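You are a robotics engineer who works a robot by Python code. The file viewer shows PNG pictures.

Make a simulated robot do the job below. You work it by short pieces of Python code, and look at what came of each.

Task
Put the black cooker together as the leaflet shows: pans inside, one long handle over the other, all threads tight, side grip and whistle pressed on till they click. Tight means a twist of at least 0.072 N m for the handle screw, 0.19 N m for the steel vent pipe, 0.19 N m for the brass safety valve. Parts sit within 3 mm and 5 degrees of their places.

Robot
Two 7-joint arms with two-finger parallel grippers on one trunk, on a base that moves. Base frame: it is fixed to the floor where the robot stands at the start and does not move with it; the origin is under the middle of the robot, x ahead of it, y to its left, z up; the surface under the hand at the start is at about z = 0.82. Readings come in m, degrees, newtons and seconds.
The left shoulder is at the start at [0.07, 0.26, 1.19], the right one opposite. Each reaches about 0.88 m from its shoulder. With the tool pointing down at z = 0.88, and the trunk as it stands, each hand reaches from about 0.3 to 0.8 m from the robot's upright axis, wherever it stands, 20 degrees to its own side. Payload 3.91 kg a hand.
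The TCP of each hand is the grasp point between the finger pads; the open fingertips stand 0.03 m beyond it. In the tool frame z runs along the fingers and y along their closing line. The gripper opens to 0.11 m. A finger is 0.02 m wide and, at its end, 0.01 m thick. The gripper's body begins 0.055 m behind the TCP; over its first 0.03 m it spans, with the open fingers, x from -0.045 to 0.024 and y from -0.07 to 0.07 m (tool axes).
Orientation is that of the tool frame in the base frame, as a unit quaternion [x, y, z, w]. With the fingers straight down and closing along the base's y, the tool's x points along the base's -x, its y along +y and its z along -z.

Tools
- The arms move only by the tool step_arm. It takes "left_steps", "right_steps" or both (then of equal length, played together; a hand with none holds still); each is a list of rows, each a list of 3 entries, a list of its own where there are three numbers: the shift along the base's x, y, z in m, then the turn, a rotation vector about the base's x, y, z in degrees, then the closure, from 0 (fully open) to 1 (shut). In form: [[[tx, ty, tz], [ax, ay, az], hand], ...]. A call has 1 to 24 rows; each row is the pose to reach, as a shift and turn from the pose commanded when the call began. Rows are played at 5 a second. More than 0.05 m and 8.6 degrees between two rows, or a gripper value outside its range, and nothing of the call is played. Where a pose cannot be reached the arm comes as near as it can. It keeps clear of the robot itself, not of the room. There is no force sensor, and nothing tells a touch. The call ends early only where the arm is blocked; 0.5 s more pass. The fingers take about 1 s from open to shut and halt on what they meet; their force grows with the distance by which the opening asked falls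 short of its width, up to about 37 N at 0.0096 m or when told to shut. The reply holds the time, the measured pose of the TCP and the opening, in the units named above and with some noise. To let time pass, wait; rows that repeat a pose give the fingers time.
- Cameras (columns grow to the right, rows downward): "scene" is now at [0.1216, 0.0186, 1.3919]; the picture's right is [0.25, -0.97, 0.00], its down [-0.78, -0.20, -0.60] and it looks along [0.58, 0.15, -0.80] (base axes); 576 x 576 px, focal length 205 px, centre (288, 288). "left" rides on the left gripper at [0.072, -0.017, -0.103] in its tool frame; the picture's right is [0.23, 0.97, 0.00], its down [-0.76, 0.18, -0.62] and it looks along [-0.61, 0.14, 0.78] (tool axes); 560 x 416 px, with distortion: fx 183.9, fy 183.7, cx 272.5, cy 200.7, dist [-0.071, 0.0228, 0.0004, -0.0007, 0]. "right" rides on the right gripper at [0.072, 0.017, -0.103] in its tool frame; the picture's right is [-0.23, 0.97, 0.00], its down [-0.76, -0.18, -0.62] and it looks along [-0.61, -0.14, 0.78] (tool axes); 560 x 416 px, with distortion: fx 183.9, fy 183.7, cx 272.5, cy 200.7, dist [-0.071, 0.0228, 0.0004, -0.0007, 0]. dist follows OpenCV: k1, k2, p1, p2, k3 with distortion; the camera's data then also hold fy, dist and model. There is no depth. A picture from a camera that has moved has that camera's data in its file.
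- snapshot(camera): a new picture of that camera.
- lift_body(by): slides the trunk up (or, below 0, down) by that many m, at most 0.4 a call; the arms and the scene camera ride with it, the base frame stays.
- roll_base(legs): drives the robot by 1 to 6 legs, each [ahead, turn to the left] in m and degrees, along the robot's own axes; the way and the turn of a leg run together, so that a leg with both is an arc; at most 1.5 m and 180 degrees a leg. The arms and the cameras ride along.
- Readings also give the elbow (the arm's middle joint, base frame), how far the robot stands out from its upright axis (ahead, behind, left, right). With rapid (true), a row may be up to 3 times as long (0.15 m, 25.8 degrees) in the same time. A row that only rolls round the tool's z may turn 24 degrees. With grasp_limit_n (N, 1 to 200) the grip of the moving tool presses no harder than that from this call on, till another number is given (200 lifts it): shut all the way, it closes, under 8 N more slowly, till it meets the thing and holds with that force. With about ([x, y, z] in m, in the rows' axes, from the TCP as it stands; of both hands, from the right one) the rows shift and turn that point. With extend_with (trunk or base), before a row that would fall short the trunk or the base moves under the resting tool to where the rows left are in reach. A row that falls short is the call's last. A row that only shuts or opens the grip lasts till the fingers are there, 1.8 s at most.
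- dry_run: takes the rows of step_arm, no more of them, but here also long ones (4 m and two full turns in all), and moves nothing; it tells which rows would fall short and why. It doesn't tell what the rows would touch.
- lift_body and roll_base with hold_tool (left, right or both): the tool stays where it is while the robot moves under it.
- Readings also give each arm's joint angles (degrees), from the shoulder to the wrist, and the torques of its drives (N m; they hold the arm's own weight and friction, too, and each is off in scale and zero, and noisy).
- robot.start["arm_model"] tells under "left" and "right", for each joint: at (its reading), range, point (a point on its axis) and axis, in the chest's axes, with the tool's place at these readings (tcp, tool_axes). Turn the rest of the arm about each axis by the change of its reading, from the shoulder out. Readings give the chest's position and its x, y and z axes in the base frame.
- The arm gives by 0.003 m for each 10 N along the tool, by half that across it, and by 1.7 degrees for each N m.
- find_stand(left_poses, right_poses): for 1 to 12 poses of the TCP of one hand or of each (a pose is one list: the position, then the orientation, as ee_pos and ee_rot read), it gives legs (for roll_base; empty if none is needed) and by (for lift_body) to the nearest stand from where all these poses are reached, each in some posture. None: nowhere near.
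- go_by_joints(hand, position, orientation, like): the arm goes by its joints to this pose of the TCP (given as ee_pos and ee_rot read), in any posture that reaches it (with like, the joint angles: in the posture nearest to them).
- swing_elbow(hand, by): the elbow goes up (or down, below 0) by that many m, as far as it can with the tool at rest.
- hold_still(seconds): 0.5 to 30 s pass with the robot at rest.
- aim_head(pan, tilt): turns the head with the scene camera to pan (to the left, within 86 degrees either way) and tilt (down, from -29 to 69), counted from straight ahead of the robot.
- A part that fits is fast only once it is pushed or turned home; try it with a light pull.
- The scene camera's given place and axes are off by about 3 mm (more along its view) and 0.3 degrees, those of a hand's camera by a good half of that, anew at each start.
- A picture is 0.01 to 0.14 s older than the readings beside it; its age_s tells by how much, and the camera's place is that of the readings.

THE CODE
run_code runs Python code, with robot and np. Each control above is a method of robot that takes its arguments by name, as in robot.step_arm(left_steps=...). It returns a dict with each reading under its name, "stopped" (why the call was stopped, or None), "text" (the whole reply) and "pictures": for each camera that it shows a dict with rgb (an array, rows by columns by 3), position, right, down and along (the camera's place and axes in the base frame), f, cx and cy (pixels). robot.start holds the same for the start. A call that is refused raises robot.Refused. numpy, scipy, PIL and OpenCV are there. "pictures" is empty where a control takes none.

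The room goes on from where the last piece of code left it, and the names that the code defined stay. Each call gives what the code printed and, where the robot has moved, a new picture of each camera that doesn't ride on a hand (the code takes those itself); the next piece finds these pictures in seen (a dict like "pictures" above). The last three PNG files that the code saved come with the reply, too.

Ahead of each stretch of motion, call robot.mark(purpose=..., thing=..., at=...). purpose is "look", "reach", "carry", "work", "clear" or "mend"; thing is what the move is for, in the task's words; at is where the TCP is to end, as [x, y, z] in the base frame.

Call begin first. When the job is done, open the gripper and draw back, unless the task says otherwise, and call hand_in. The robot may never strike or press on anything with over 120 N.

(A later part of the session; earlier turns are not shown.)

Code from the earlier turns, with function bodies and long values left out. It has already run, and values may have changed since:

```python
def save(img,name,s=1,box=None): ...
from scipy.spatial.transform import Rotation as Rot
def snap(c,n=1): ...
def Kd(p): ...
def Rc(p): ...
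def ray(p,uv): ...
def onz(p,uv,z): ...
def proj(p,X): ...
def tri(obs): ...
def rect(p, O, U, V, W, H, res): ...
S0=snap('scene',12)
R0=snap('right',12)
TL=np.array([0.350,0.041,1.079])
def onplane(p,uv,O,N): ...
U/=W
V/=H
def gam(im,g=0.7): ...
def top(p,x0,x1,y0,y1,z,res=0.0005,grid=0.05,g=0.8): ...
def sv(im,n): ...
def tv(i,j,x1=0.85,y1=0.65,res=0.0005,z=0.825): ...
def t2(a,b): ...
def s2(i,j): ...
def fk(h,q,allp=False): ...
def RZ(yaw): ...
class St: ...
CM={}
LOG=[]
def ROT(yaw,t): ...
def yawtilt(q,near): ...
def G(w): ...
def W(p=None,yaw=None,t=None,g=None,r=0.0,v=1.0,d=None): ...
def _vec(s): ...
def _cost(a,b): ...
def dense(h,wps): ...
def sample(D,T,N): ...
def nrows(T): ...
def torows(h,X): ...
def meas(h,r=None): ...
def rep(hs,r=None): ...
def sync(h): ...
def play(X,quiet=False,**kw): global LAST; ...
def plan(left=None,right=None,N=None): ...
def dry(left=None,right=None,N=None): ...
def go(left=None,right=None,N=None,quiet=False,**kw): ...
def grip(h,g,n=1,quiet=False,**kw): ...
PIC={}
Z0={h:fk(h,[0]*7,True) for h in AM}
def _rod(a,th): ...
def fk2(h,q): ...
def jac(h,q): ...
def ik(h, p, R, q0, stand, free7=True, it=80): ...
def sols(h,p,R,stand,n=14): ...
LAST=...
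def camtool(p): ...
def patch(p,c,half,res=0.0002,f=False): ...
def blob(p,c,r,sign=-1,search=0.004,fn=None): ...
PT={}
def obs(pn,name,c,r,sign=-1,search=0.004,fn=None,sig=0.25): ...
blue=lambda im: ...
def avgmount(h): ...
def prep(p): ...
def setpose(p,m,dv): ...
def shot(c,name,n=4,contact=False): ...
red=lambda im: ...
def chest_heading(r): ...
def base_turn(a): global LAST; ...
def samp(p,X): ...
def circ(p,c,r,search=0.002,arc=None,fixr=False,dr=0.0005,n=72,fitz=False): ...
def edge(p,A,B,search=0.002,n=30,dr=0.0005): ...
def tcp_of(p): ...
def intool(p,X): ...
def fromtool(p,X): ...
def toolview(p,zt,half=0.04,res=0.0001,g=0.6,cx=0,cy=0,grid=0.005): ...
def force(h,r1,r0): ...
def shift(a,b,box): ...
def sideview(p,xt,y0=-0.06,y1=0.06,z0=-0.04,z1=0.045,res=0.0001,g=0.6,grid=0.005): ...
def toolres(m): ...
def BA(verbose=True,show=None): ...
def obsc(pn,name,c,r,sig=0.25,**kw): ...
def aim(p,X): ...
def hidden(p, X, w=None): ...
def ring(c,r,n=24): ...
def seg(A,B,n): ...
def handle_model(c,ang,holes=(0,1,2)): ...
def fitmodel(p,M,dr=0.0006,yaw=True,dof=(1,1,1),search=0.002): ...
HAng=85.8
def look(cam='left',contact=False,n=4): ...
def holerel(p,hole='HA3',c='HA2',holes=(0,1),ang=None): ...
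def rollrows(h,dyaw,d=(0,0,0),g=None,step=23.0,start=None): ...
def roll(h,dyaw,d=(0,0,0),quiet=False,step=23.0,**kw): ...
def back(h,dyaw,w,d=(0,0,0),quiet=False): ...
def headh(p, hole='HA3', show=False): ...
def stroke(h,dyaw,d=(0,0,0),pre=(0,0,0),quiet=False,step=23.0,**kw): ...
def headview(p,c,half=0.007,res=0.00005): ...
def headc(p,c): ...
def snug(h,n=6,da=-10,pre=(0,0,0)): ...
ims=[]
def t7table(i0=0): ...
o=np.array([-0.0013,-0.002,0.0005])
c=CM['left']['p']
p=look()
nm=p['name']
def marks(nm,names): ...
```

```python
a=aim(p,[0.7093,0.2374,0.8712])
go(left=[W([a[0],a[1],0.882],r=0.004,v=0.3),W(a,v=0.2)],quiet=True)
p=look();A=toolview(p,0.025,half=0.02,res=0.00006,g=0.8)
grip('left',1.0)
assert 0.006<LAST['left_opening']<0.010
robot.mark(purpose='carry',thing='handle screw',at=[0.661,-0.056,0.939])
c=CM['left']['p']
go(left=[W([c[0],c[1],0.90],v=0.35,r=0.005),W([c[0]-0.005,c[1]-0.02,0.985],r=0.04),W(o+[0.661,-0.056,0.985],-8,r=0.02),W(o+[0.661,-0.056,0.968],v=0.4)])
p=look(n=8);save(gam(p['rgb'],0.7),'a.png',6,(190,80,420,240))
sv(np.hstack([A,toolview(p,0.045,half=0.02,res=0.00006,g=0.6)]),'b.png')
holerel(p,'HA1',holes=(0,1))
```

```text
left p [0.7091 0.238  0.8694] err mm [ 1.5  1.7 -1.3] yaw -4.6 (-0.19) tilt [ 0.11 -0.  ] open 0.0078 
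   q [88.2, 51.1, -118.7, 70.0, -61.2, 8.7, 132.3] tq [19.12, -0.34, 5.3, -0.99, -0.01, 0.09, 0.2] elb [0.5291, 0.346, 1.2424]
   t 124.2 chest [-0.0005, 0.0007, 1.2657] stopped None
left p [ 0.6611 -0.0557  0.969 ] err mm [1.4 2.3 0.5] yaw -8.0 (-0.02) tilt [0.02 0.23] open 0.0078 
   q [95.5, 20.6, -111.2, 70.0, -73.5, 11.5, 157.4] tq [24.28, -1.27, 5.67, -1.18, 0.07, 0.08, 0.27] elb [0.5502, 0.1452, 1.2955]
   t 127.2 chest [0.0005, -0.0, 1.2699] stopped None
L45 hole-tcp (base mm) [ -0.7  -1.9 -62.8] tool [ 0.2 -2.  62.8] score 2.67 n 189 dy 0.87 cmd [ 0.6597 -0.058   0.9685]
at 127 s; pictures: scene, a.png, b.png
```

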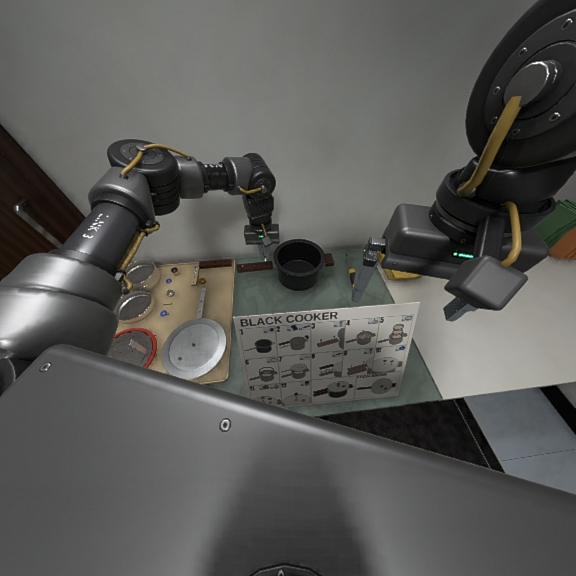

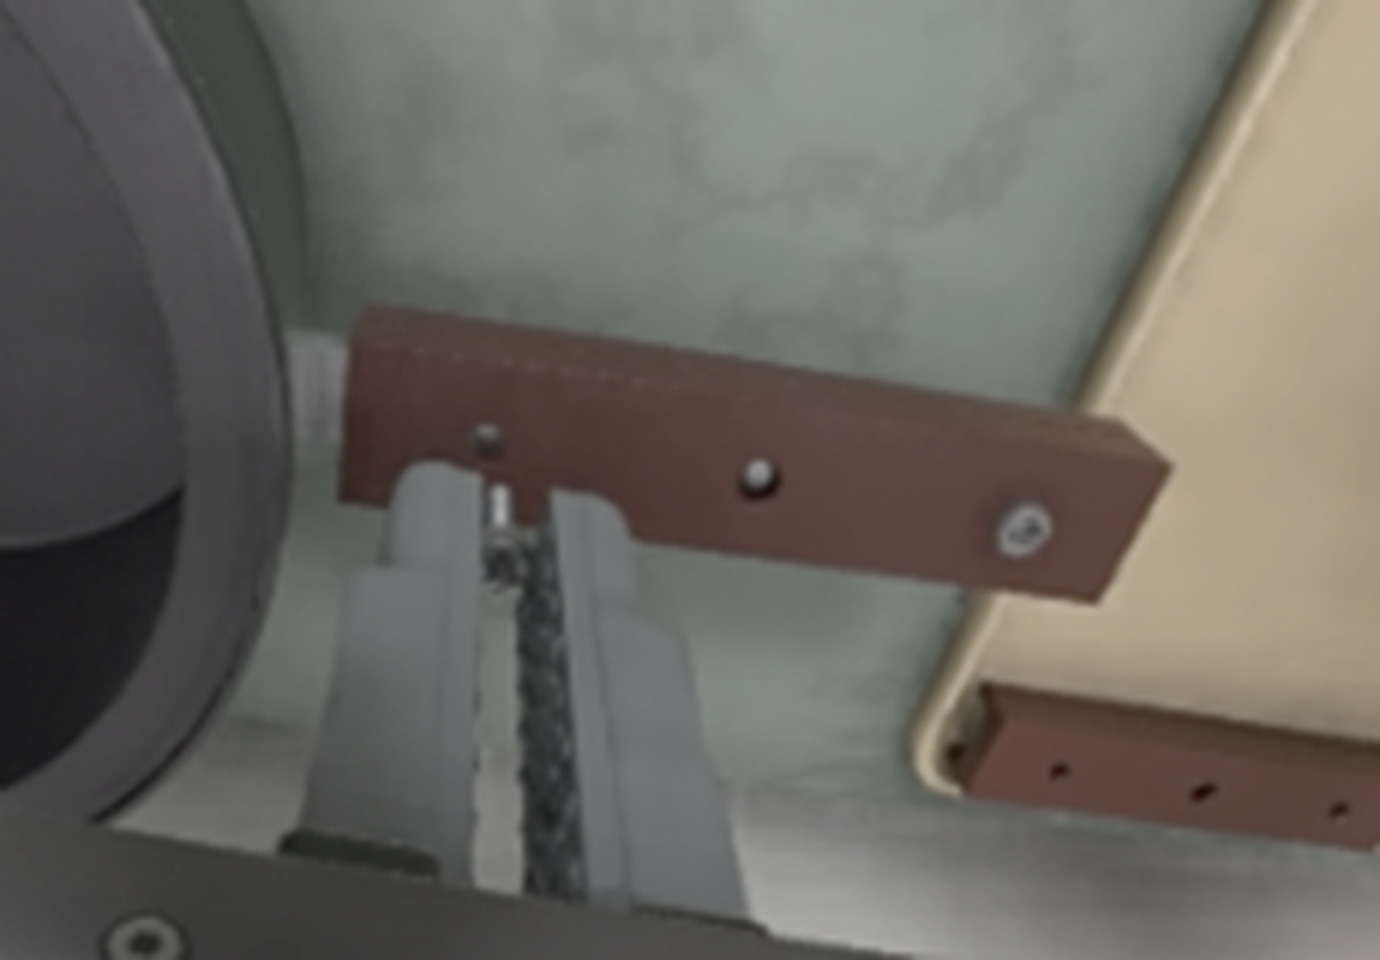

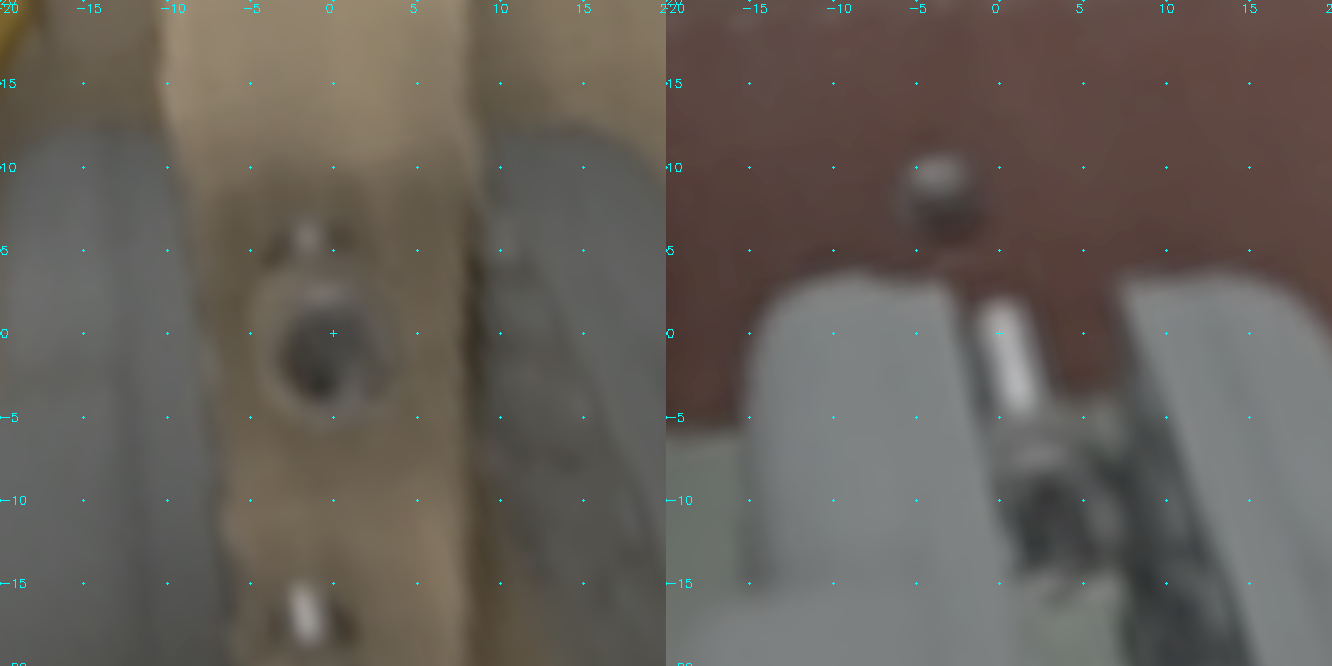

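```python
go(left=[W(d=[-0.0011,-0.0019,-0.006],r=0.003,v=0.2),W(d=[0,0,-0.0095],v=0.15)],quiet=True);r0=LAST
p=look();v=holerel(p,'HA1',holes=(1,))
e=v[:2]-[0.0004,0];print(e)
if np.linalg.norm(e)<0.002:
    go(left=[W(d=[e[0]*.8,e[1]*.8,-0.001],v=0.05),W(d=[0,0,v[2]+0.0323+0.001],v=0.1)]);print('F',force('left',LAST,r0))
    p=look(contact=True);v=holerel(p,'HA1',holes=(1,));sv(toolview(p,0.025,half=0.02,res=0.00006,g=0.6),'a.png')
```

```text
L46 hole-tcp (base mm) [  1.    1.6 -48.1] tool [-0.9  1.7 48.1] score 2.90 n 161 dy 1.25 cmd [ 0.6586 -0.0599  0.953 ]
[0.0006 0.0016]
left p [ 0.6598 -0.0583  0.9401] err mm [0.7 0.3 2.9] yaw -7.9 (0.09) tilt [0. 0.] open 0.0078 
   q [92.4, 19.8, -111.5, 67.9, -71.5, 9.8, 156.6] tq [19.11, -1.6, 4.57, -0.86, 0.42, 0.18, 0.19] elb [0.5515, 0.1383, 1.2738]
   t 129.6 chest [-0.0, 0.0009, 1.2694] stopped None
F [ 1.1151 -0.8728 -8.6774]
L47 hole-tcp (base mm) [  1.1   0.8 -35.7] tool [-0.9  1.  35.7] score 2.89 n 152 dy 1.45 cmd [ 0.6591 -0.0586  0.9372]
at 130 s; pictures: scene, a.png
```

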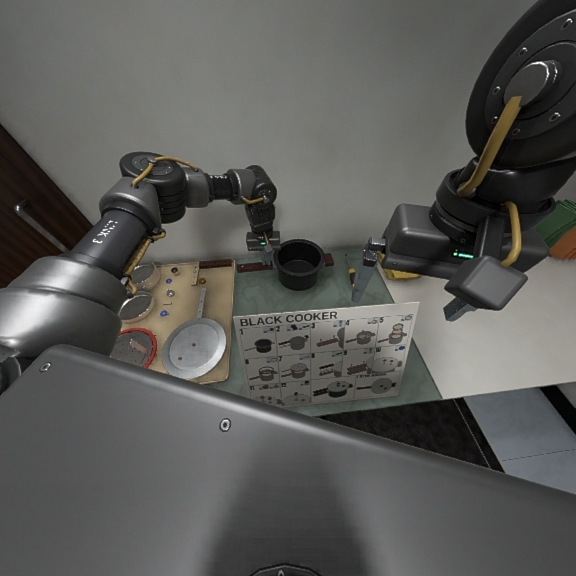

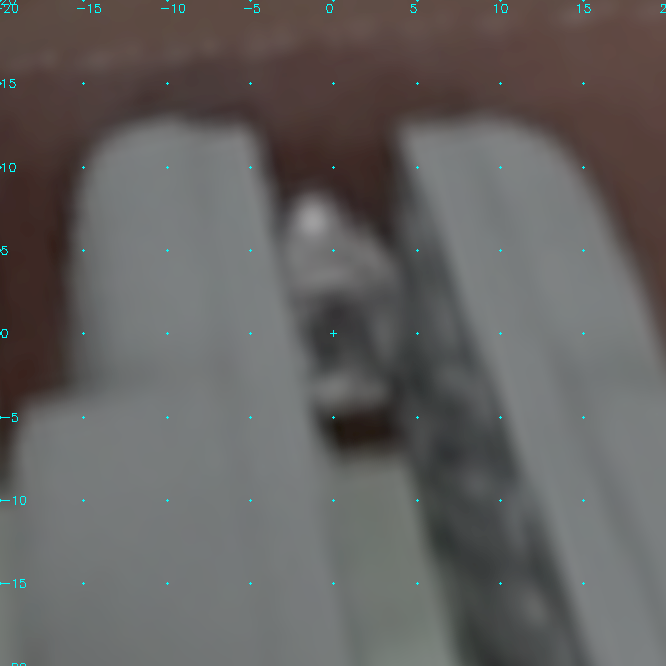

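```python
go(left=[W(d=[0,0,0.0036],v=0.08),W(d=[0.0006,0.0011,0],v=0.03),W(d=[0,0,-0.0028],v=0.04)]);print('F',force('left',LAST,r0))
p=look(contact=True);v=holerel(p,'HA1',holes=(1,));sv(toolview(p,0.025,half=0.02,res=0.00006,g=0.6),'a.png')
```

```text
left p [ 0.6609 -0.0563  0.9368] err mm [ 1.2  1.2 -1.2] yaw -8.1 (-0.15) tilt [-0.09  0.35] open 0.0078 
   q [92.2, 19.9, -111.4, 68.0, -71.5, 9.8, 156.5] tq [22.6, -0.17, 4.87, -1.02, 0.02, -0.4, 0.16] elb [0.5475, 0.1398, 1.2715]
   t 130.7 chest [-0.0009, -0.0006, 1.2686] stopped None
F [ 1.4447  1.7738 -2.0849]
L48 hole-tcp (base mm) [  0.4  -0.3 -33.1] tool [-0.6 -0.2 33.1] score 2.77 n 151 dy 0.45 cmd [ 0.6597 -0.0575  0.938 ]
at 131 s; pictures: scene, a.png
```

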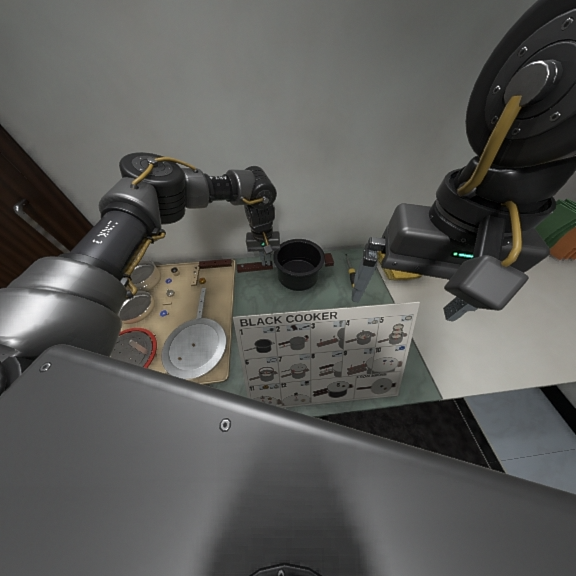

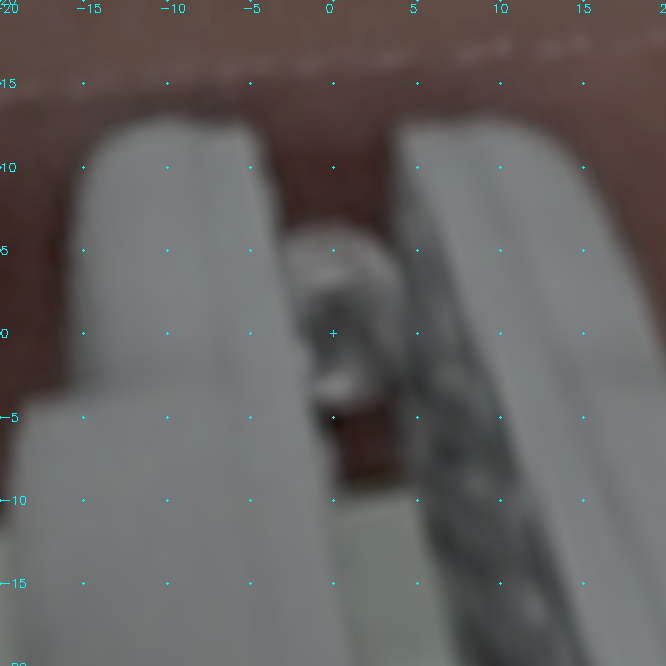

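```python
robot.mark(purpose='work',thing='handle screw',at=[0.661,-0.056,0.936])
def gap(p,hole,v):
    c=tcp_of(p)+v;u=np.array([np.cos(np.radians(HAng)),np.sin(np.radians(HAng)),0]);n=-np.cross([0,0,1],u)
    A,B,ang=edge(p,c+n*0.014-u*0.002,c+n*0.014+u*0.005,search=0.002,n=12);c=c+n*(((A+B)/2-c)@n-0.014);cam=p['position']
    X,r,s=circ(p,c+(c-cam)*[1,1,0]/(cam[2]-c[2])*0.0065,0.0042,search=0.0015,arc=[(-70,80)],fixr=True,dr=0.0004)
    return ((X-c)@n)/((X-cam)@n)*(cam[2]-c[2]),c-tcp_of(p)
def cycle(hole,c,holes,y0,H=0.0312,dy=-322):
    back('left',y0-CM['left']['yaw'],0.0135,quiet=True);p=look(n=8);v=holerel(p,hole,c,holes);h,v2=gap(p,hole,v)
    pre=np.r_[(v[:2]+v2[:2])/2*0.8,np.clip(v[2]+H,-0.0012,0.0012)*0.8];print('   head h %.1f'%(h*1e3),'pre',np.round(pre*1e3,1))
    assert np.linalg.norm(pre)<0.004
    if dy:
        stroke('left',dy,pre=pre,d=(0,0,-0.0003),quiet=True);print('   t7',LAST['left_joint torques'][6],'open',LAST['left_opening'],'q7',LAST['left_joint angles'][6],'t',LAST['clock'])
    return pre
go(left=[W(d=[0,0,-0.001])],quiet=True)
roll('left',-316,d=(0,0,-0.0005))
for k in range(3): cycle('HA1','HA2',(1,),-3)
```

```text
left p [ 0.6608 -0.0564  0.9373] err mm [1.1 1.1 0.8] yaw -324.6 (-0.62) tilt [0.04 0.25] open 0.0078 
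   q [99.8, 16.7, -129.5, 72.5, -57.1, 19.7, -150.9] tq [22.77, -0.78, 3.52, -2.58, -0.21, -0.43, 0.15] elb [0.5424, 0.1253, 1.3078]
   t 134.7 chest [-0.0011, -0.0001, 1.2647] stopped None
L49 hole-tcp (base mm) [ -0.5  -0.1 -31.8] tool [ 0.4 -0.2 31.8] score 2.88 n 149 dy 1.94 cmd [ 0.6597 -0.0575  0.9365]
   head h 6.6 pre [-0.6 -0.1 -0.5]
   t7 0.16 open 0.0077 q7 -150.8 t 143.0
L50 hole-tcp (base mm) [  0.9   0.1 -31. ] tool [-0.9  0.2 31. ] score 2.94 n 150 dy 1.72 cmd [ 0.6591 -0.0576  0.9358]
   head h 6.2 pre [0.6 0.1 0.1]
   t7 0.18 open 0.0079 q7 -150.8 t 151.5
L51 hole-tcp (base mm) [ -0.   -0.  -30.9] tool [ 0.  -0.  30.9] score 2.85 n 150 dy 1.44 cmd [ 0.6597 -0.0575  0.9356]
   head h 5.1 pre [-0.2 -0.   0.2]
   t7 0.15 open 0.0076 q7 -150.4 t 160.2
at 160 s; pictures: scene
```

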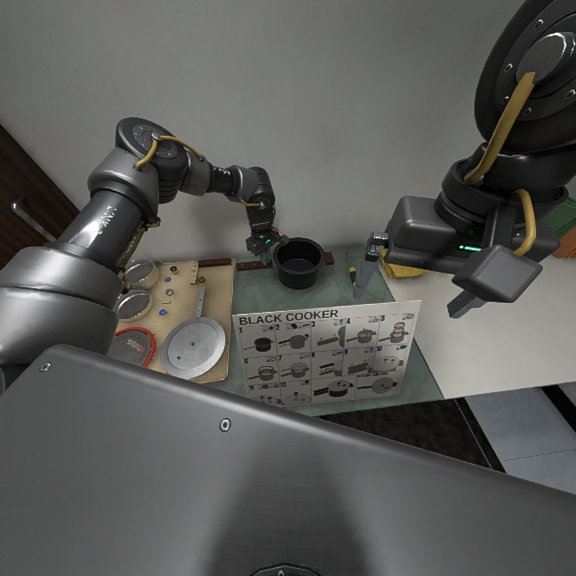

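```python
cycle('HA1','HA2',(1,),-3,H=0.031)
pre=cycle('HA1','HA2',(1,),-3,H=0.031,dy=0)
ims=[]
for n in ['L49','L50','L51','L52','L53']:
    ims.append(top(PIC[n],0.648,0.68,-0.069,-0.044,0.9054,res=0.00008,g=0.6,grid=0))
sv(np.hstack(ims),'a.png');t7table(50)
```

```text
L52 hole-tcp (base mm) [  0.6   0.  -31.1] tool [-0.7  0.  31.1] score 2.87 n 150 dy 2.16 cmd [ 0.6595 -0.0575  0.9355]
   head h 4.6 pre [ 0.3  0.  -0.1]
   t7 0.13 open 0.0077 q7 -152.0 t 168.3
L53 hole-tcp (base mm) [  0.5  -0.3 -31. ] tool [-0.4 -0.3 31. ] score 2.89 n 151 dy 1.43 cmd [ 0.6598 -0.0575  0.9351]
   head h 3.9 pre [ 0.2 -0.2  0. ]
50 123.4 q7 132.6 d -0.3 dir -1.0 open 0.0178 t7 0.31
51 124.2 q7 132.3 d -0.3 dir -1.0 open 0.0078 t7 0.2
52 127.2 q7 157.4 d 25.1 dir 1.0 open 0.0078 t7 0.27
53 128.2 q7 157.2 d -0.2 dir 1.0 open 0.0078 t7 0.24
54 129.6 q7 156.6 d -0.6 dir 1.0 open 0.0078 t7 0.19
55 130.7 q7 156.5 d -0.1 dir 1.0 open 0.0078 t7 0.16
56 131.2 q7 156.2 d -0.3 dir 1.0 open 0.0078 t7 0.2
57 134.7 q7 -150.9 d -307.1 dir -1.0 open 0.0078 t7 0.15
58 138.9 q7 159.9 d 310.8 dir 1.0 open 0.0139 t7 0.2
59 143.0 q7 -150.8 d -310.7 dir -1.0 open 0.0077 t7 0.16
60 147.4 q7 160.1 d 310.9 dir 1.0 open 0.0141 t7 0.25
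61 151.5 q7 -150.8 d -310.9 dir -1.0 open 0.0079 t7 0.18
62 156.1 q7 159.4 d 310.2 dir 1.0 open 0.0137 t7 0.24
63 160.2 q7 -150.4 d -309.8 dir -1.0 open 0.0076 t7 0.15
64 164.2 q7 160.3 d 310.7 dir 1.0 open 0.0133 t7 0.23
65 168.3 q7 -152.0 d -312.3 dir -1.0 open 0.0077 t7 0.13
66 172.5 q7 158.9 d 310.9 dir 1.0 open 0.014 t7 0.26
at 173 s; pictures: scene, a.png
```

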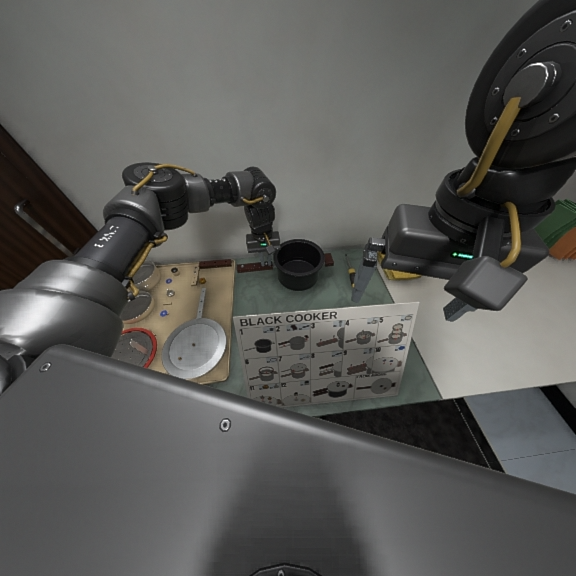

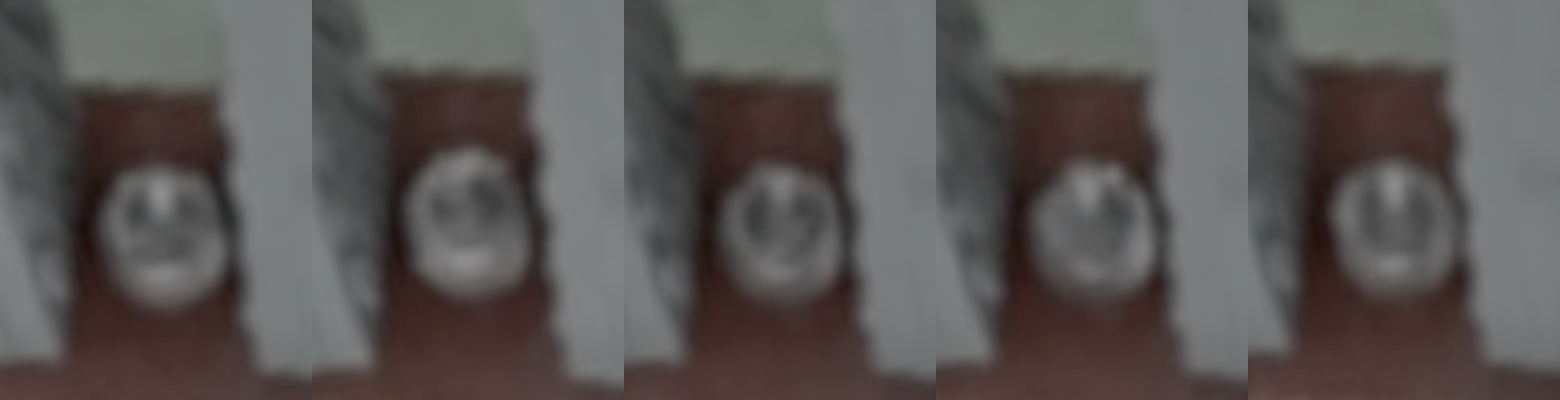

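```python
stroke('left',-200,pre=pre+[0,0,-0.0001],d=(0,0,-0.0002));T=[LAST['left_joint torques'][6]]
for i in range(5):
    roll('left',-23,quiet=True,step=24.0);T.append(LAST['left_joint torques'][6]);print(LAST['clock'],LAST['left_opening'],np.round(meas('left')[1]-CM['left']['yaw'],2),LAST['left_joint torques'][4:])
print(T,np.mean(T))
p=look(contact=True);holerel(p,'HA1',holes=(1,))
```

```text
left p [ 0.6624 -0.0565  0.9363] err mm [2.5 1.2 1.5] yaw -203.0 (0.04) tilt [-0.14 -0.09] open 0.0076 
   q [99.2, 17.3, -127.7, 72.3, -58.7, 18.5, -30.3] tq [19.41, -2.57, 4.6, -1.5, 0.7, 0.18, 0.12] elb [0.5463, 0.129, 1.3058]
   t 175.6 chest [-0.0006, 0.0006, 1.2629] stopped None
176.2 0.0077 -0.16 [0.43, 0.05, 0.09]
176.9 0.0076 -0.06 [0.67, 0.31, 0.1]
177.6 0.0076 0.06 [0.09, 0.78, 0.14]
178.4 0.0076 -0.07 [0.17, 0.43, 0.09]
179.1 0.0077 0.09 [0.33, 0.19, 0.09]
[0.12, 0.09, 0.1, 0.14, 0.09, 0.09] 0.105
L54 hole-tcp (base mm) [  0.7   0.9 -32.8] tool [-1.1  0.1 32.8] score 2.74 n 76 dy -0.82 cmd [ 0.6599 -0.0577  0.9348]
at 179 s; pictures: scene
```

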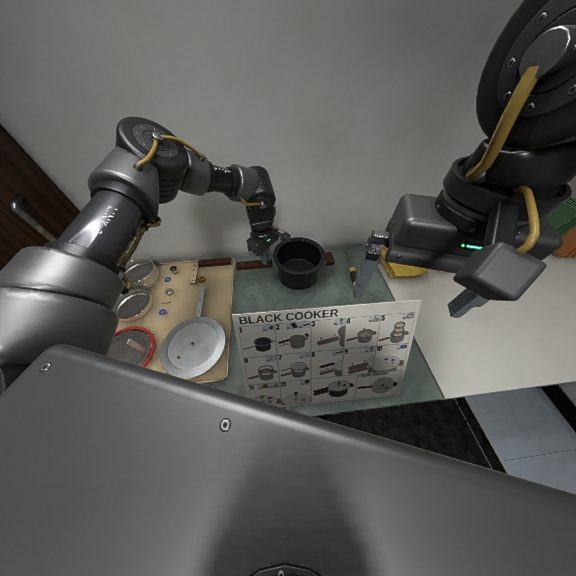

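```python
def gravreg(h,q):
    P0,R0,pt,ax=Z0[h];R=np.eye(3);t=np.zeros(3);pts=[];axs=[];Rs=[]
    for i in range(7):
        pts.append(R@pt[i]+t);axs.append(R@ax[i]);Ri=_rod(ax[i],np.radians(q[i]));t=t+R@(pt[i]-Ri@pt[i]);R=R@Ri;Rs.append(R)
    g=np.array([0,0,9.81]);Y=np.zeros((7,35))
    for j in range(7):
        for k in range(j,7):
            Y[j,4*k]=axs[j]@np.cross(pts[k]-pts[j],g)
            for a in range(3): Y[j,4*k+1+a]=axs[j]@np.cross(Rs[k][:,a],g)
        Y[j,28+j]=1
    return Y
SG=np.array([0.6,0.6,0.4,0.4,0.1,0.1,0.05])
def gfit(idx):
    global GP
    A=np.vstack([gravreg('left',LOG[i][0]['left_joint angles'])/SG[:,None] for i in idx]);b=np.concatenate([np.array(LOG[i][0]['left_joint torques'])/SG for i in idx])
    lam=np.diag([0.3,5,5,5]*7+[1]*7);GP=np.linalg.solve(A.T@A+lam@lam,A.T@b);print('resid',((A@GP-b).reshape(-1,7)*SG).std(0))
def Fext(r):
    q=r['left_joint angles'];dt=np.array(r['left_joint torques'])-gravreg('left',q)@GP;J=jac('left',q)
    F=np.linalg.lstsq((J[:3,:6]/SG[:6]).T,dt[:6]/SG[:6],rcond=None)[0];return Rot.from_euler('z',chest_heading(r),degrees=True).apply(F),dt[6]
FREE=[0,1,2,3,4,6,7,8,9,10,11,12,13,14,15,19,20,21,22,23,24,25,49,50,51,52,53];gfit(FREE)
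for i in range(25,len(LOG)):
    r,c=LOG[i];F,t=Fext(r);print(i,'q7 %.0f'%r['left_joint angles'][6],'open',r['left_opening'],'cmdz %.4f'%c['left']['p'][2],'z',r['left_ee_pos'][2],'F',np.round(F,1),'t7 %.2f'%t)
```

```text
resid [0.3581 0.4482 0.318  0.328  0.0589 0.0616 0.0547]
25 q7 159 open 0.0079 cmdz 0.9419 z 0.944 F [ 0.4 -0.1 -0.9] t7 -0.02
26 q7 159 open 0.0079 cmdz 0.9394 z 0.9397 F [-1.7  0.1 -0.5] t7 0.07
27 q7 159 open 0.0079 cmdz 0.9379 z 0.9396 F [-1.8 -0.4 -2.2] t7 0.01
28 q7 -151 open 0.0079 cmdz 0.9375 z 0.9384 F [-0.4 -0.5 -3.8] t7 -0.01
29 q7 161 open 0.014 cmdz 0.9375 z 0.9361 F [ 0.6  0.3 -1.8] t7 0.01
30 q7 -152 open 0.0078 cmdz 0.9368 z 0.9354 F [-0.6  0.2  0.6] t7 -0.16
31 q7 161 open 0.0136 cmdz 0.9375 z 0.9361 F [ 0.3  0.6 -1.3] t7 -0.03
32 q7 -153 open 0.0079 cmdz 0.9368 z 0.936 F [0.5 2.6 0.4] t7 -0.01
33 q7 161 open 0.0136 cmdz 0.9375 z 0.9366 F [-0.5  0.2  1.1] t7 -0.08
34 q7 -153 open 0.0079 cmdz 0.9368 z 0.9362 F [-1.7 -3.  -0.8] t7 -0.07
35 q7 161 open 0.0145 cmdz 0.9375 z 0.936 F [ 0.2 -0.1 -0. ] t7 0.01
36 q7 -152 open 0.0073 cmdz 0.9368 z 0.9362 F [-0.4 -0.4 -3.7] t7 -0.16
37 q7 161 open 0.0142 cmdz 0.9375 z 0.9359 F [ 0.   0.4 -0.2] t7 0.01
38 q7 -152 open 0.0071 cmdz 0.9367 z 0.9362 F [-0.4 -0.4 -3.9] t7 -0.20
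39 q7 161 open 0.0143 cmdz 0.9367 z 0.9359 F [-1.  -0.1 -1.7] t7 -0.04
40 q7 142 open 0.0079 cmdz 0.9367 z 0.9359 F [-0.   0.4  0.2] t7 -0.08
41 q7 132 open 0.0078 cmdz 0.9367 z 0.9359 F [-0.2 -0.3 -1.2] t7 -0.13
42 q7 123 open 0.0078 cmdz 0.9367 z 0.9359 F [0.  0.6 0.2] t7 -0.09
43 q7 113 open 0.0079 cmdz 0.9367 z 0.9359 F [ 0.3  0.3 -0.6] t7 -0.11
44 q7 105 open 0.0078 cmdz 0.9367 z 0.9359 F [ 0.7 -0.4 -1.2] t7 -0.11
45 q7 95 open 0.0079 cmdz 0.9367 z 0.9359 F [-0.8 -2.  -1. ] t7 -0.14
46 q7 86 open 0.0079 cmdz 0.9367 z 0.9359 F [ 0.   0.1 -0.2] t7 0.00
47 q7 -152 open 0.0079 cmdz 0.9364 z 0.9367 F [-0.1  0.4 -0.4] t7 -0.18
48 q7 161 open 0.0151 cmdz 0.9367 z 0.9365 F [ 0.1 -0.1 -1. ] t7 -0.03
49 q7 133 open 0.0178 cmdz 0.8925 z 0.8927 F [-0.1  0.1  1.1] t7 -0.05
50 q7 133 open 0.0178 cmdz 0.8707 z 0.8697 F [0.2 0.1 0.5] t7 0.07
51 q7 132 open 0.0078 cmdz 0.8707 z 0.8694 F [-0.2  0.3  0.9] t7 -0.04
52 q7 157 open 0.0078 cmdz 0.9685 z 0.969 F [0.2 0.2 0.3] t7 0.03
53 q7 157 open 0.0078 cmdz 0.9530 z 0.952 F [ 0.2 -0.5 -0.7] t7 0.00
54 q7 157 open 0.0078 cmdz 0.9372 z 0.9401 F [ 0.1 -1.3 -8.8] t7 -0.05
55 q7 156 open 0.0078 cmdz 0.9380 z 0.9368 F [ 2.2  0.9 -3.4] t7 -0.08
56 q7 156 open 0.0078 cmdz 0.9370 z 0.9368 F [ 3.2 -0.1 -3.5] t7 -0.04
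57 q7 -151 open 0.0078 cmdz 0.9365 z 0.9373 F [ 2.4  1.5 -2.8] t7 -0.09
58 q7 160 open 0.0139 cmdz 0.9365 z 0.9365 F [ 0.8 -0.1 -1.5] t7 -0.04
59 q7 -151 open 0.0077 cmdz 0.9358 z 0.9372 F [-3.4 -1.  -1.6] t7 -0.08
60 q7 160 open 0.0141 cmdz 0.9358 z 0.9373 F [ 0.5  0.  -4.2] t7 0.01
61 q7 -151 open 0.0079 cmdz 0.9356 z 0.9361 F [-0.7 -0.1 -3.3] t7 -0.06
62 q7 159 open 0.0137 cmdz 0.9356 z 0.9361 F [ 0.6  0.4 -4.5] t7 0.00
63 q7 -150 open 0.0076 cmdz 0.9355 z 0.9361 F [-1.1 -0.  -2.4] t7 -0.09
64 q7 160 open 0.0133 cmdz 0.9355 z 0.9361 F [ 0.8  1.3 -2.7] t7 -0.01
65 q7 -152 open 0.0077 cmdz 0.9351 z 0.9364 F [-1.9  0.3 -6.3] t7 -0.11
66 q7 159 open 0.014 cmdz 0.9351 z 0.9353 F [-1.3  0.6 -6. ] t7 0.02
67 q7 -30 open 0.0076 cmdz 0.9348 z 0.9363 F [-0.4 -2.4 -7.9] t7 -0.12
68 q7 -54 open 0.0077 cmdz 0.9348 z 0.9363 F [ 0.  -1.2 -6.7] t7 -0.15
69 q7 -77 open 0.0076 cmdz 0.9348 z 0.9363 F [-1.1 -2.2 -5.8] t7 -0.14
70 q7 -100 open 0.0076 cmdz 0.9348 z 0.9357 F [-3.8 -0.2 -4.8] t7 -0.10
71 q7 -123 open 0.0076 cmdz 0.9348 z 0.9357 F [-1.5 -0.3 -5. ] t7 -0.15
72 q7 -143 open 0.0077 cmdz 0.9348 z 0.9357 F [-0.4 -0.8 -5.1] t7 -0.15
at 179 s; pictures: none, as the robot has not moved
```

```python
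robot.mark(purpose='look',thing='handle screw',at=[0.661,-0.056,0.95])
back('left',134,0.0135,d=(0,0,0.0008),quiet=True);p=look(n=12);v=holerel(p,'HA1',holes=(1,))
sv(top(p,0.64,0.68,-0.075,0.055,0.9054,res=0.0001,g=0.6,grid=0.01),'a.png')
T=[]
go(left=[W(d=[0,0,0.008])],quiet=True)
for i in range(5):
    roll('left',-23,quiet=True,step=24.0);T.append(LAST['left_joint torques'][6]);print(LAST['clock'],np.round(meas('left')[1]-CM['left']['yaw'],2),LAST['left_joint torques'][4:])
print(T,np.mean(T))
```

```text
L55 hole-tcp (base mm) [  0.5  -1.2 -31.3] tool [ 0.6  1.1 31.3] score 3.64 n 151 dy -0.77 cmd [ 0.6599 -0.0577  0.9356]
183.2 -0.43 [0.13, -0.06, 0.19]
183.9 -0.41 [0.14, 0.08, 0.21]
184.6 -0.58 [0.04, -0.12, 0.25]
185.3 -0.65 [0.13, 0.16, 0.17]
186.0 -0.49 [-0.03, 0.1, 0.27]
[0.19, 0.21, 0.25, 0.17, 0.27] 0.21800000000000003
at 186 s; pictures: scene, a.png
```

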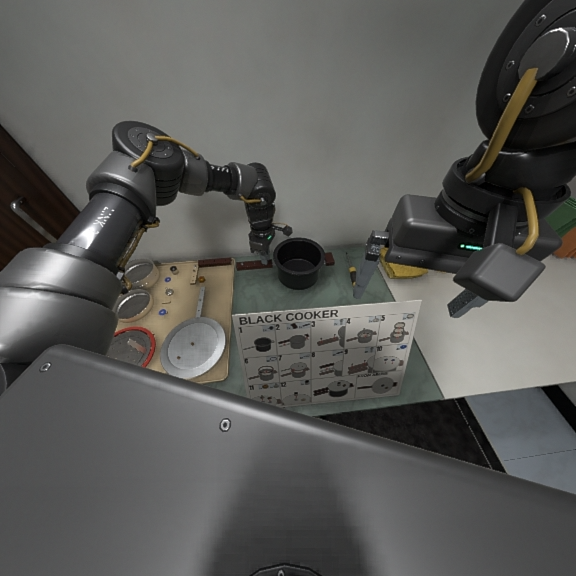

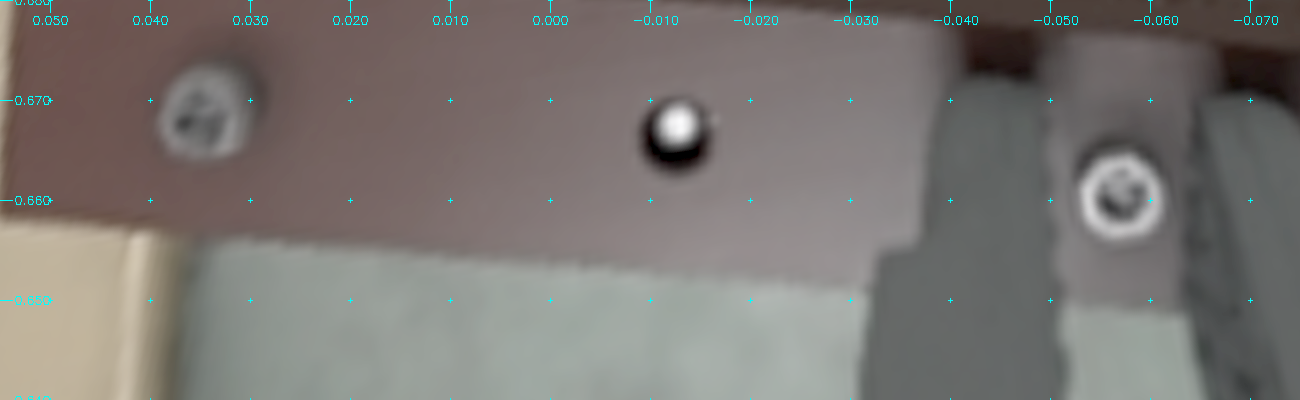

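```python
sv(gam(np.hstack([rect(S0,TL+U*.235+V*.025,U,V,750,800,0.0001),rect(R0,TL+U*.245+V*.025,U,V,750,800,0.0001)])),'c.png')
robot.mark(purpose='reach',thing='rack',at=[0.419,0.368,0.925])
c=CM['left']['p']
wl=[W([c[0],c[1],0.985],r=0.02,v=0.8),W([0.56,0.18,1.03],-190,g=G(0.034),r=0.1),W([0.42,0.366,1.0],-94.7)]
def dry(left=None,right=None,N=None):
    X=plan(left,right,N);n=len(next(iter(X.values())));idx=np.unique(np.round(np.linspace(0,n-1,min(n,24))).astype(int));kw={}
    for h,x in X.items():
        rows=torows(h,x[idx])
        for row,v in zip(rows,x[idx]):
            dy=v[3]-CM[h]['yaw']
            if abs(dy)>170: row[1]=[0.,0.,float(dy)]
        kw[h+'_steps']=rows
    r=robot.dry_run(**kw);print(n,'rows:',r['text']);return 'fall short' not in r['text']
if dry(left=wl+[W([0.419,0.368,0.925])]):
    go(left=wl)
    p=look(n=8);save(gam(p['rgb'],0.8),'a.png',2.5);print(p['name'])
    sv(top(p,0.31,0.55,0.31,0.55,0.829,res=0.00022,g=0.9,grid=0.02),'b.png')
```

```text
29 rows: left hand would fall short: row 19, 20, 21, 22, 23, 24 (row 19: joint 3, 5 at its end (1 is at the shoulder); short by 0.012 m and 4.0 degrees; another posture of the arm reaches the last pose; with extend_with the robot looks for a place from which the rows are in reach)
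at 186 s; pictures: scene, c.png
```

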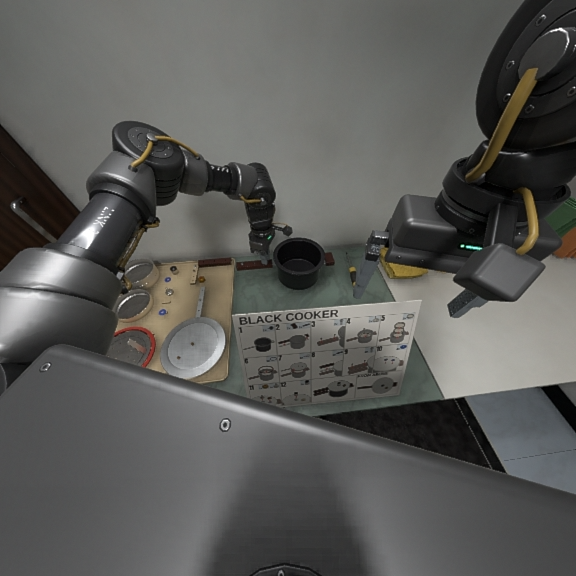

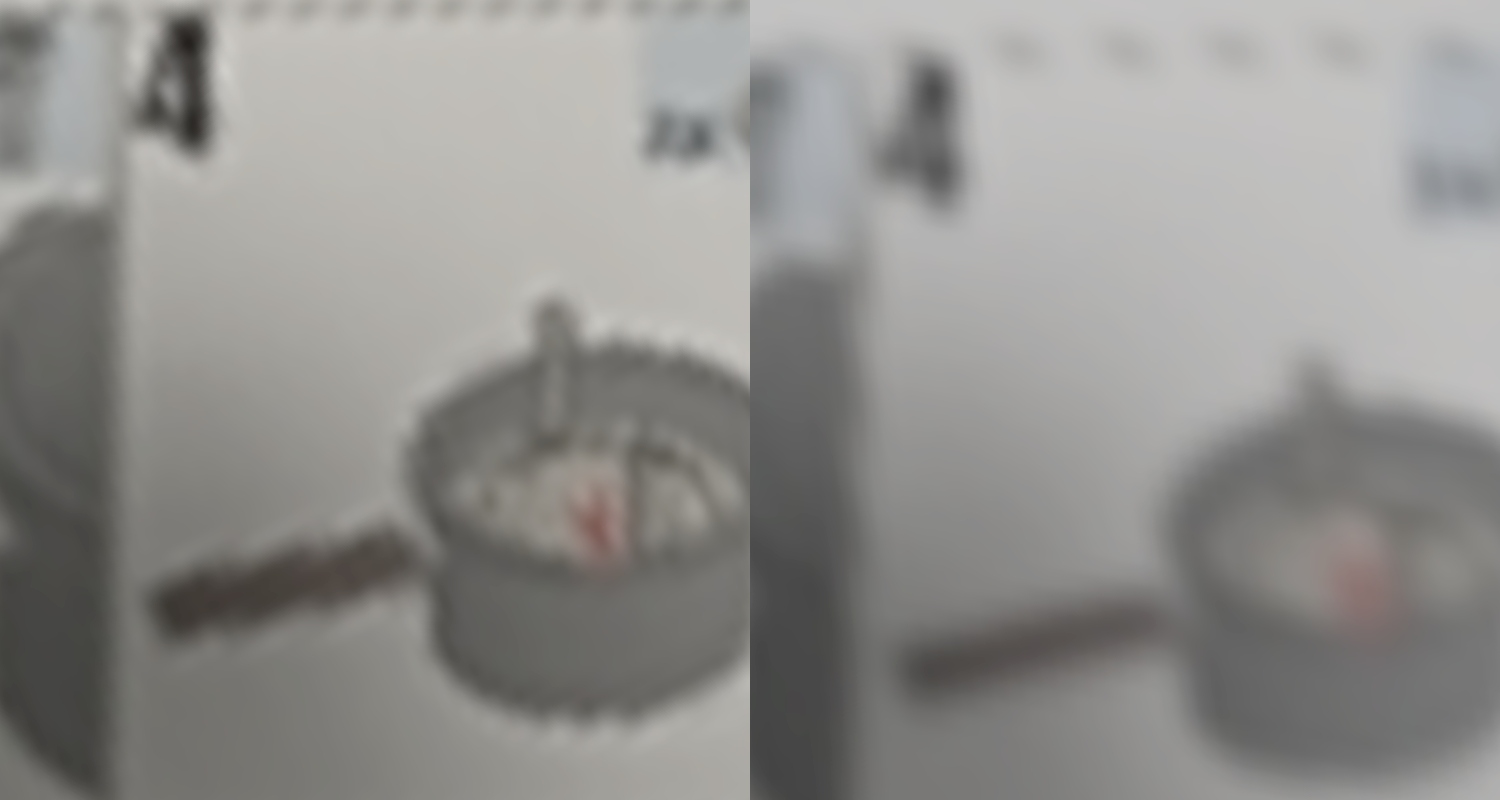

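```python
def scan(KP,hds,z=1.265):
    for hd in hds:
        st=np.array([0,0,z,hd]);print(hd)
        for n,p,y in KP:
            q,e,el=ik('left',p,RZ(y),[95,20,-120,75,-60,10,100],st);print('  ',n,np.round(q),'%.4f'%e,np.round(el,2))
scan([('tab',(0.419,0.368,0.92),-95),('tab hi',(0.419,0.368,1.04),-95),('pot hi',(0.587,-0.173,1.05),-185),('pot',(0.587,-0.173,0.92),-185),('pan pot',(0.656,-0.113,0.885),-185),('pan',(0.605,0.38,0.88),-185)],[0,-8,-15])
```

```text
0
   tab [  92.   56. -112.  119.  -72.   -8.   56.] 0.0000 [0.31 0.56 1.26]
   tab hi [ 117.   56. -119.  126.  -76.    8.   63.] 0.0000 [0.29 0.56 1.36]
   pot hi [ 108.  -23. -147.   36.  -36.   63.    5.] 0.1502 [0.4  0.1  1.35]
   pot [  89.  -23. -147.   23.  -28.   60.    9.] 0.1526 [0.41 0.1  1.23]
   pan pot [  82.  -23. -147.    7.   -4.   71.   23.] 0.1654 [0.4  0.1  1.19]
   pan [  85.   35. -108.   64.  -69.    5.  -64.] 0.0000 [0.4  0.45 1.23]
-8
   tab [  89.   69. -109.  125.  -74.  -11.   58.] 0.0000 [0.31 0.57 1.25]
   tab hi [ 120.   69. -119.  133.  -82.    7.   65.] 0.0000 [0.3  0.57 1.33]
   pot hi [ 108.  -23. -140.   42.  -54.   53.   -7.] 0.0558 [0.41 0.04 1.35]
   pot [  92.  -23. -147.   34.  -49.   46.   -6.] 0.0846 [0.42 0.04 1.25]
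   pan pot [  84.  -23. -147.   19.  -25.   63.    5.] 0.1376 [0.42 0.04 1.2 ]
   pan [  84.   49. -106.   75.  -69.    1.  -60.] 0.0000 [0.41 0.48 1.23]
-15
   tab [ 79.  81. -97. 130. -77. -13.  57.] 0.0000 [0.31 0.57 1.24]
   tab hi [ 128.   82. -121.  139.  -84.    8.   65.] 0.0413 [0.3  0.57 1.3 ]
   pot hi [ 107.  -14. -124.   52.  -69.   36.  -12.] 0.0000 [0.44 0.03 1.35]
   pot [  89.  -16. -119.   38.  -70.   22.  -21.] 0.0000 [0.44 0.01 1.24]
   pan pot [  85.  -16. -142.   26.  -57.   41.  -23.] 0.0000 [0.45 0.02 1.21]
   pan [  82.   62. -103.   83.  -70.   -1.  -58.] 0.0000 [0.41 0.49 1.23]
at 186 s; pictures: none, as the robot has not moved
```

```python
wl=[W([c[0],c[1],0.985],r=0.02,v=0.8),W([0.522,0.199,0.99],-114.7,g=G(0.034))]
if dry(left=wl):
    go(left=wl,quiet=True);base_turn(20)
    p=look(n=8);save(gam(p['rgb'],0.8),'a.png',2.5);print(p['name'])
    sv(top(p,0.31,0.55,0.31,0.55,0.829,res=0.00022,g=0.9,grid=0.02),'b.png')
```

```text
25 rows: every row is in reach
turned 20.294941317523566 shift [0.001  0.0009 0.    ] [-0.0002, 0.0004, -5.0]
left p [0.4224 0.3689 0.9884] err mm [ 0.9  0.3 -1.6] yaw -94.5 (-0.13) tilt [-0.09 -0.24] open 0.0338 
   q [109.5, 64.4, -118.5, 128.2, -76.1, -0.3, 62.1] tq [13.23, -6.08, 5.82, -0.16, -0.06, 0.05, 0.27] elb [0.3018, 0.5668, 1.31]
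right p [ 0.2926 -0.1219  1.2662] err mm [-0.9 -0.3 -0.7] yaw -5.0 (-0.14) tilt [0. 0.] open 0.1101 
   q [129.2, 16.6, -70.6, 131.2, -83.4, 47.6, -145.8] tq [13.01, 0.6, 5.51, -5.04, 0.24, 0.02, 0.04] elb [0.3191, -0.3703, 1.5018]
   t 194.3 chest [0.0011, -0.0011, 1.2616] stopped None
L56
at 194 s; pictures: scene, a.png, b.png
```

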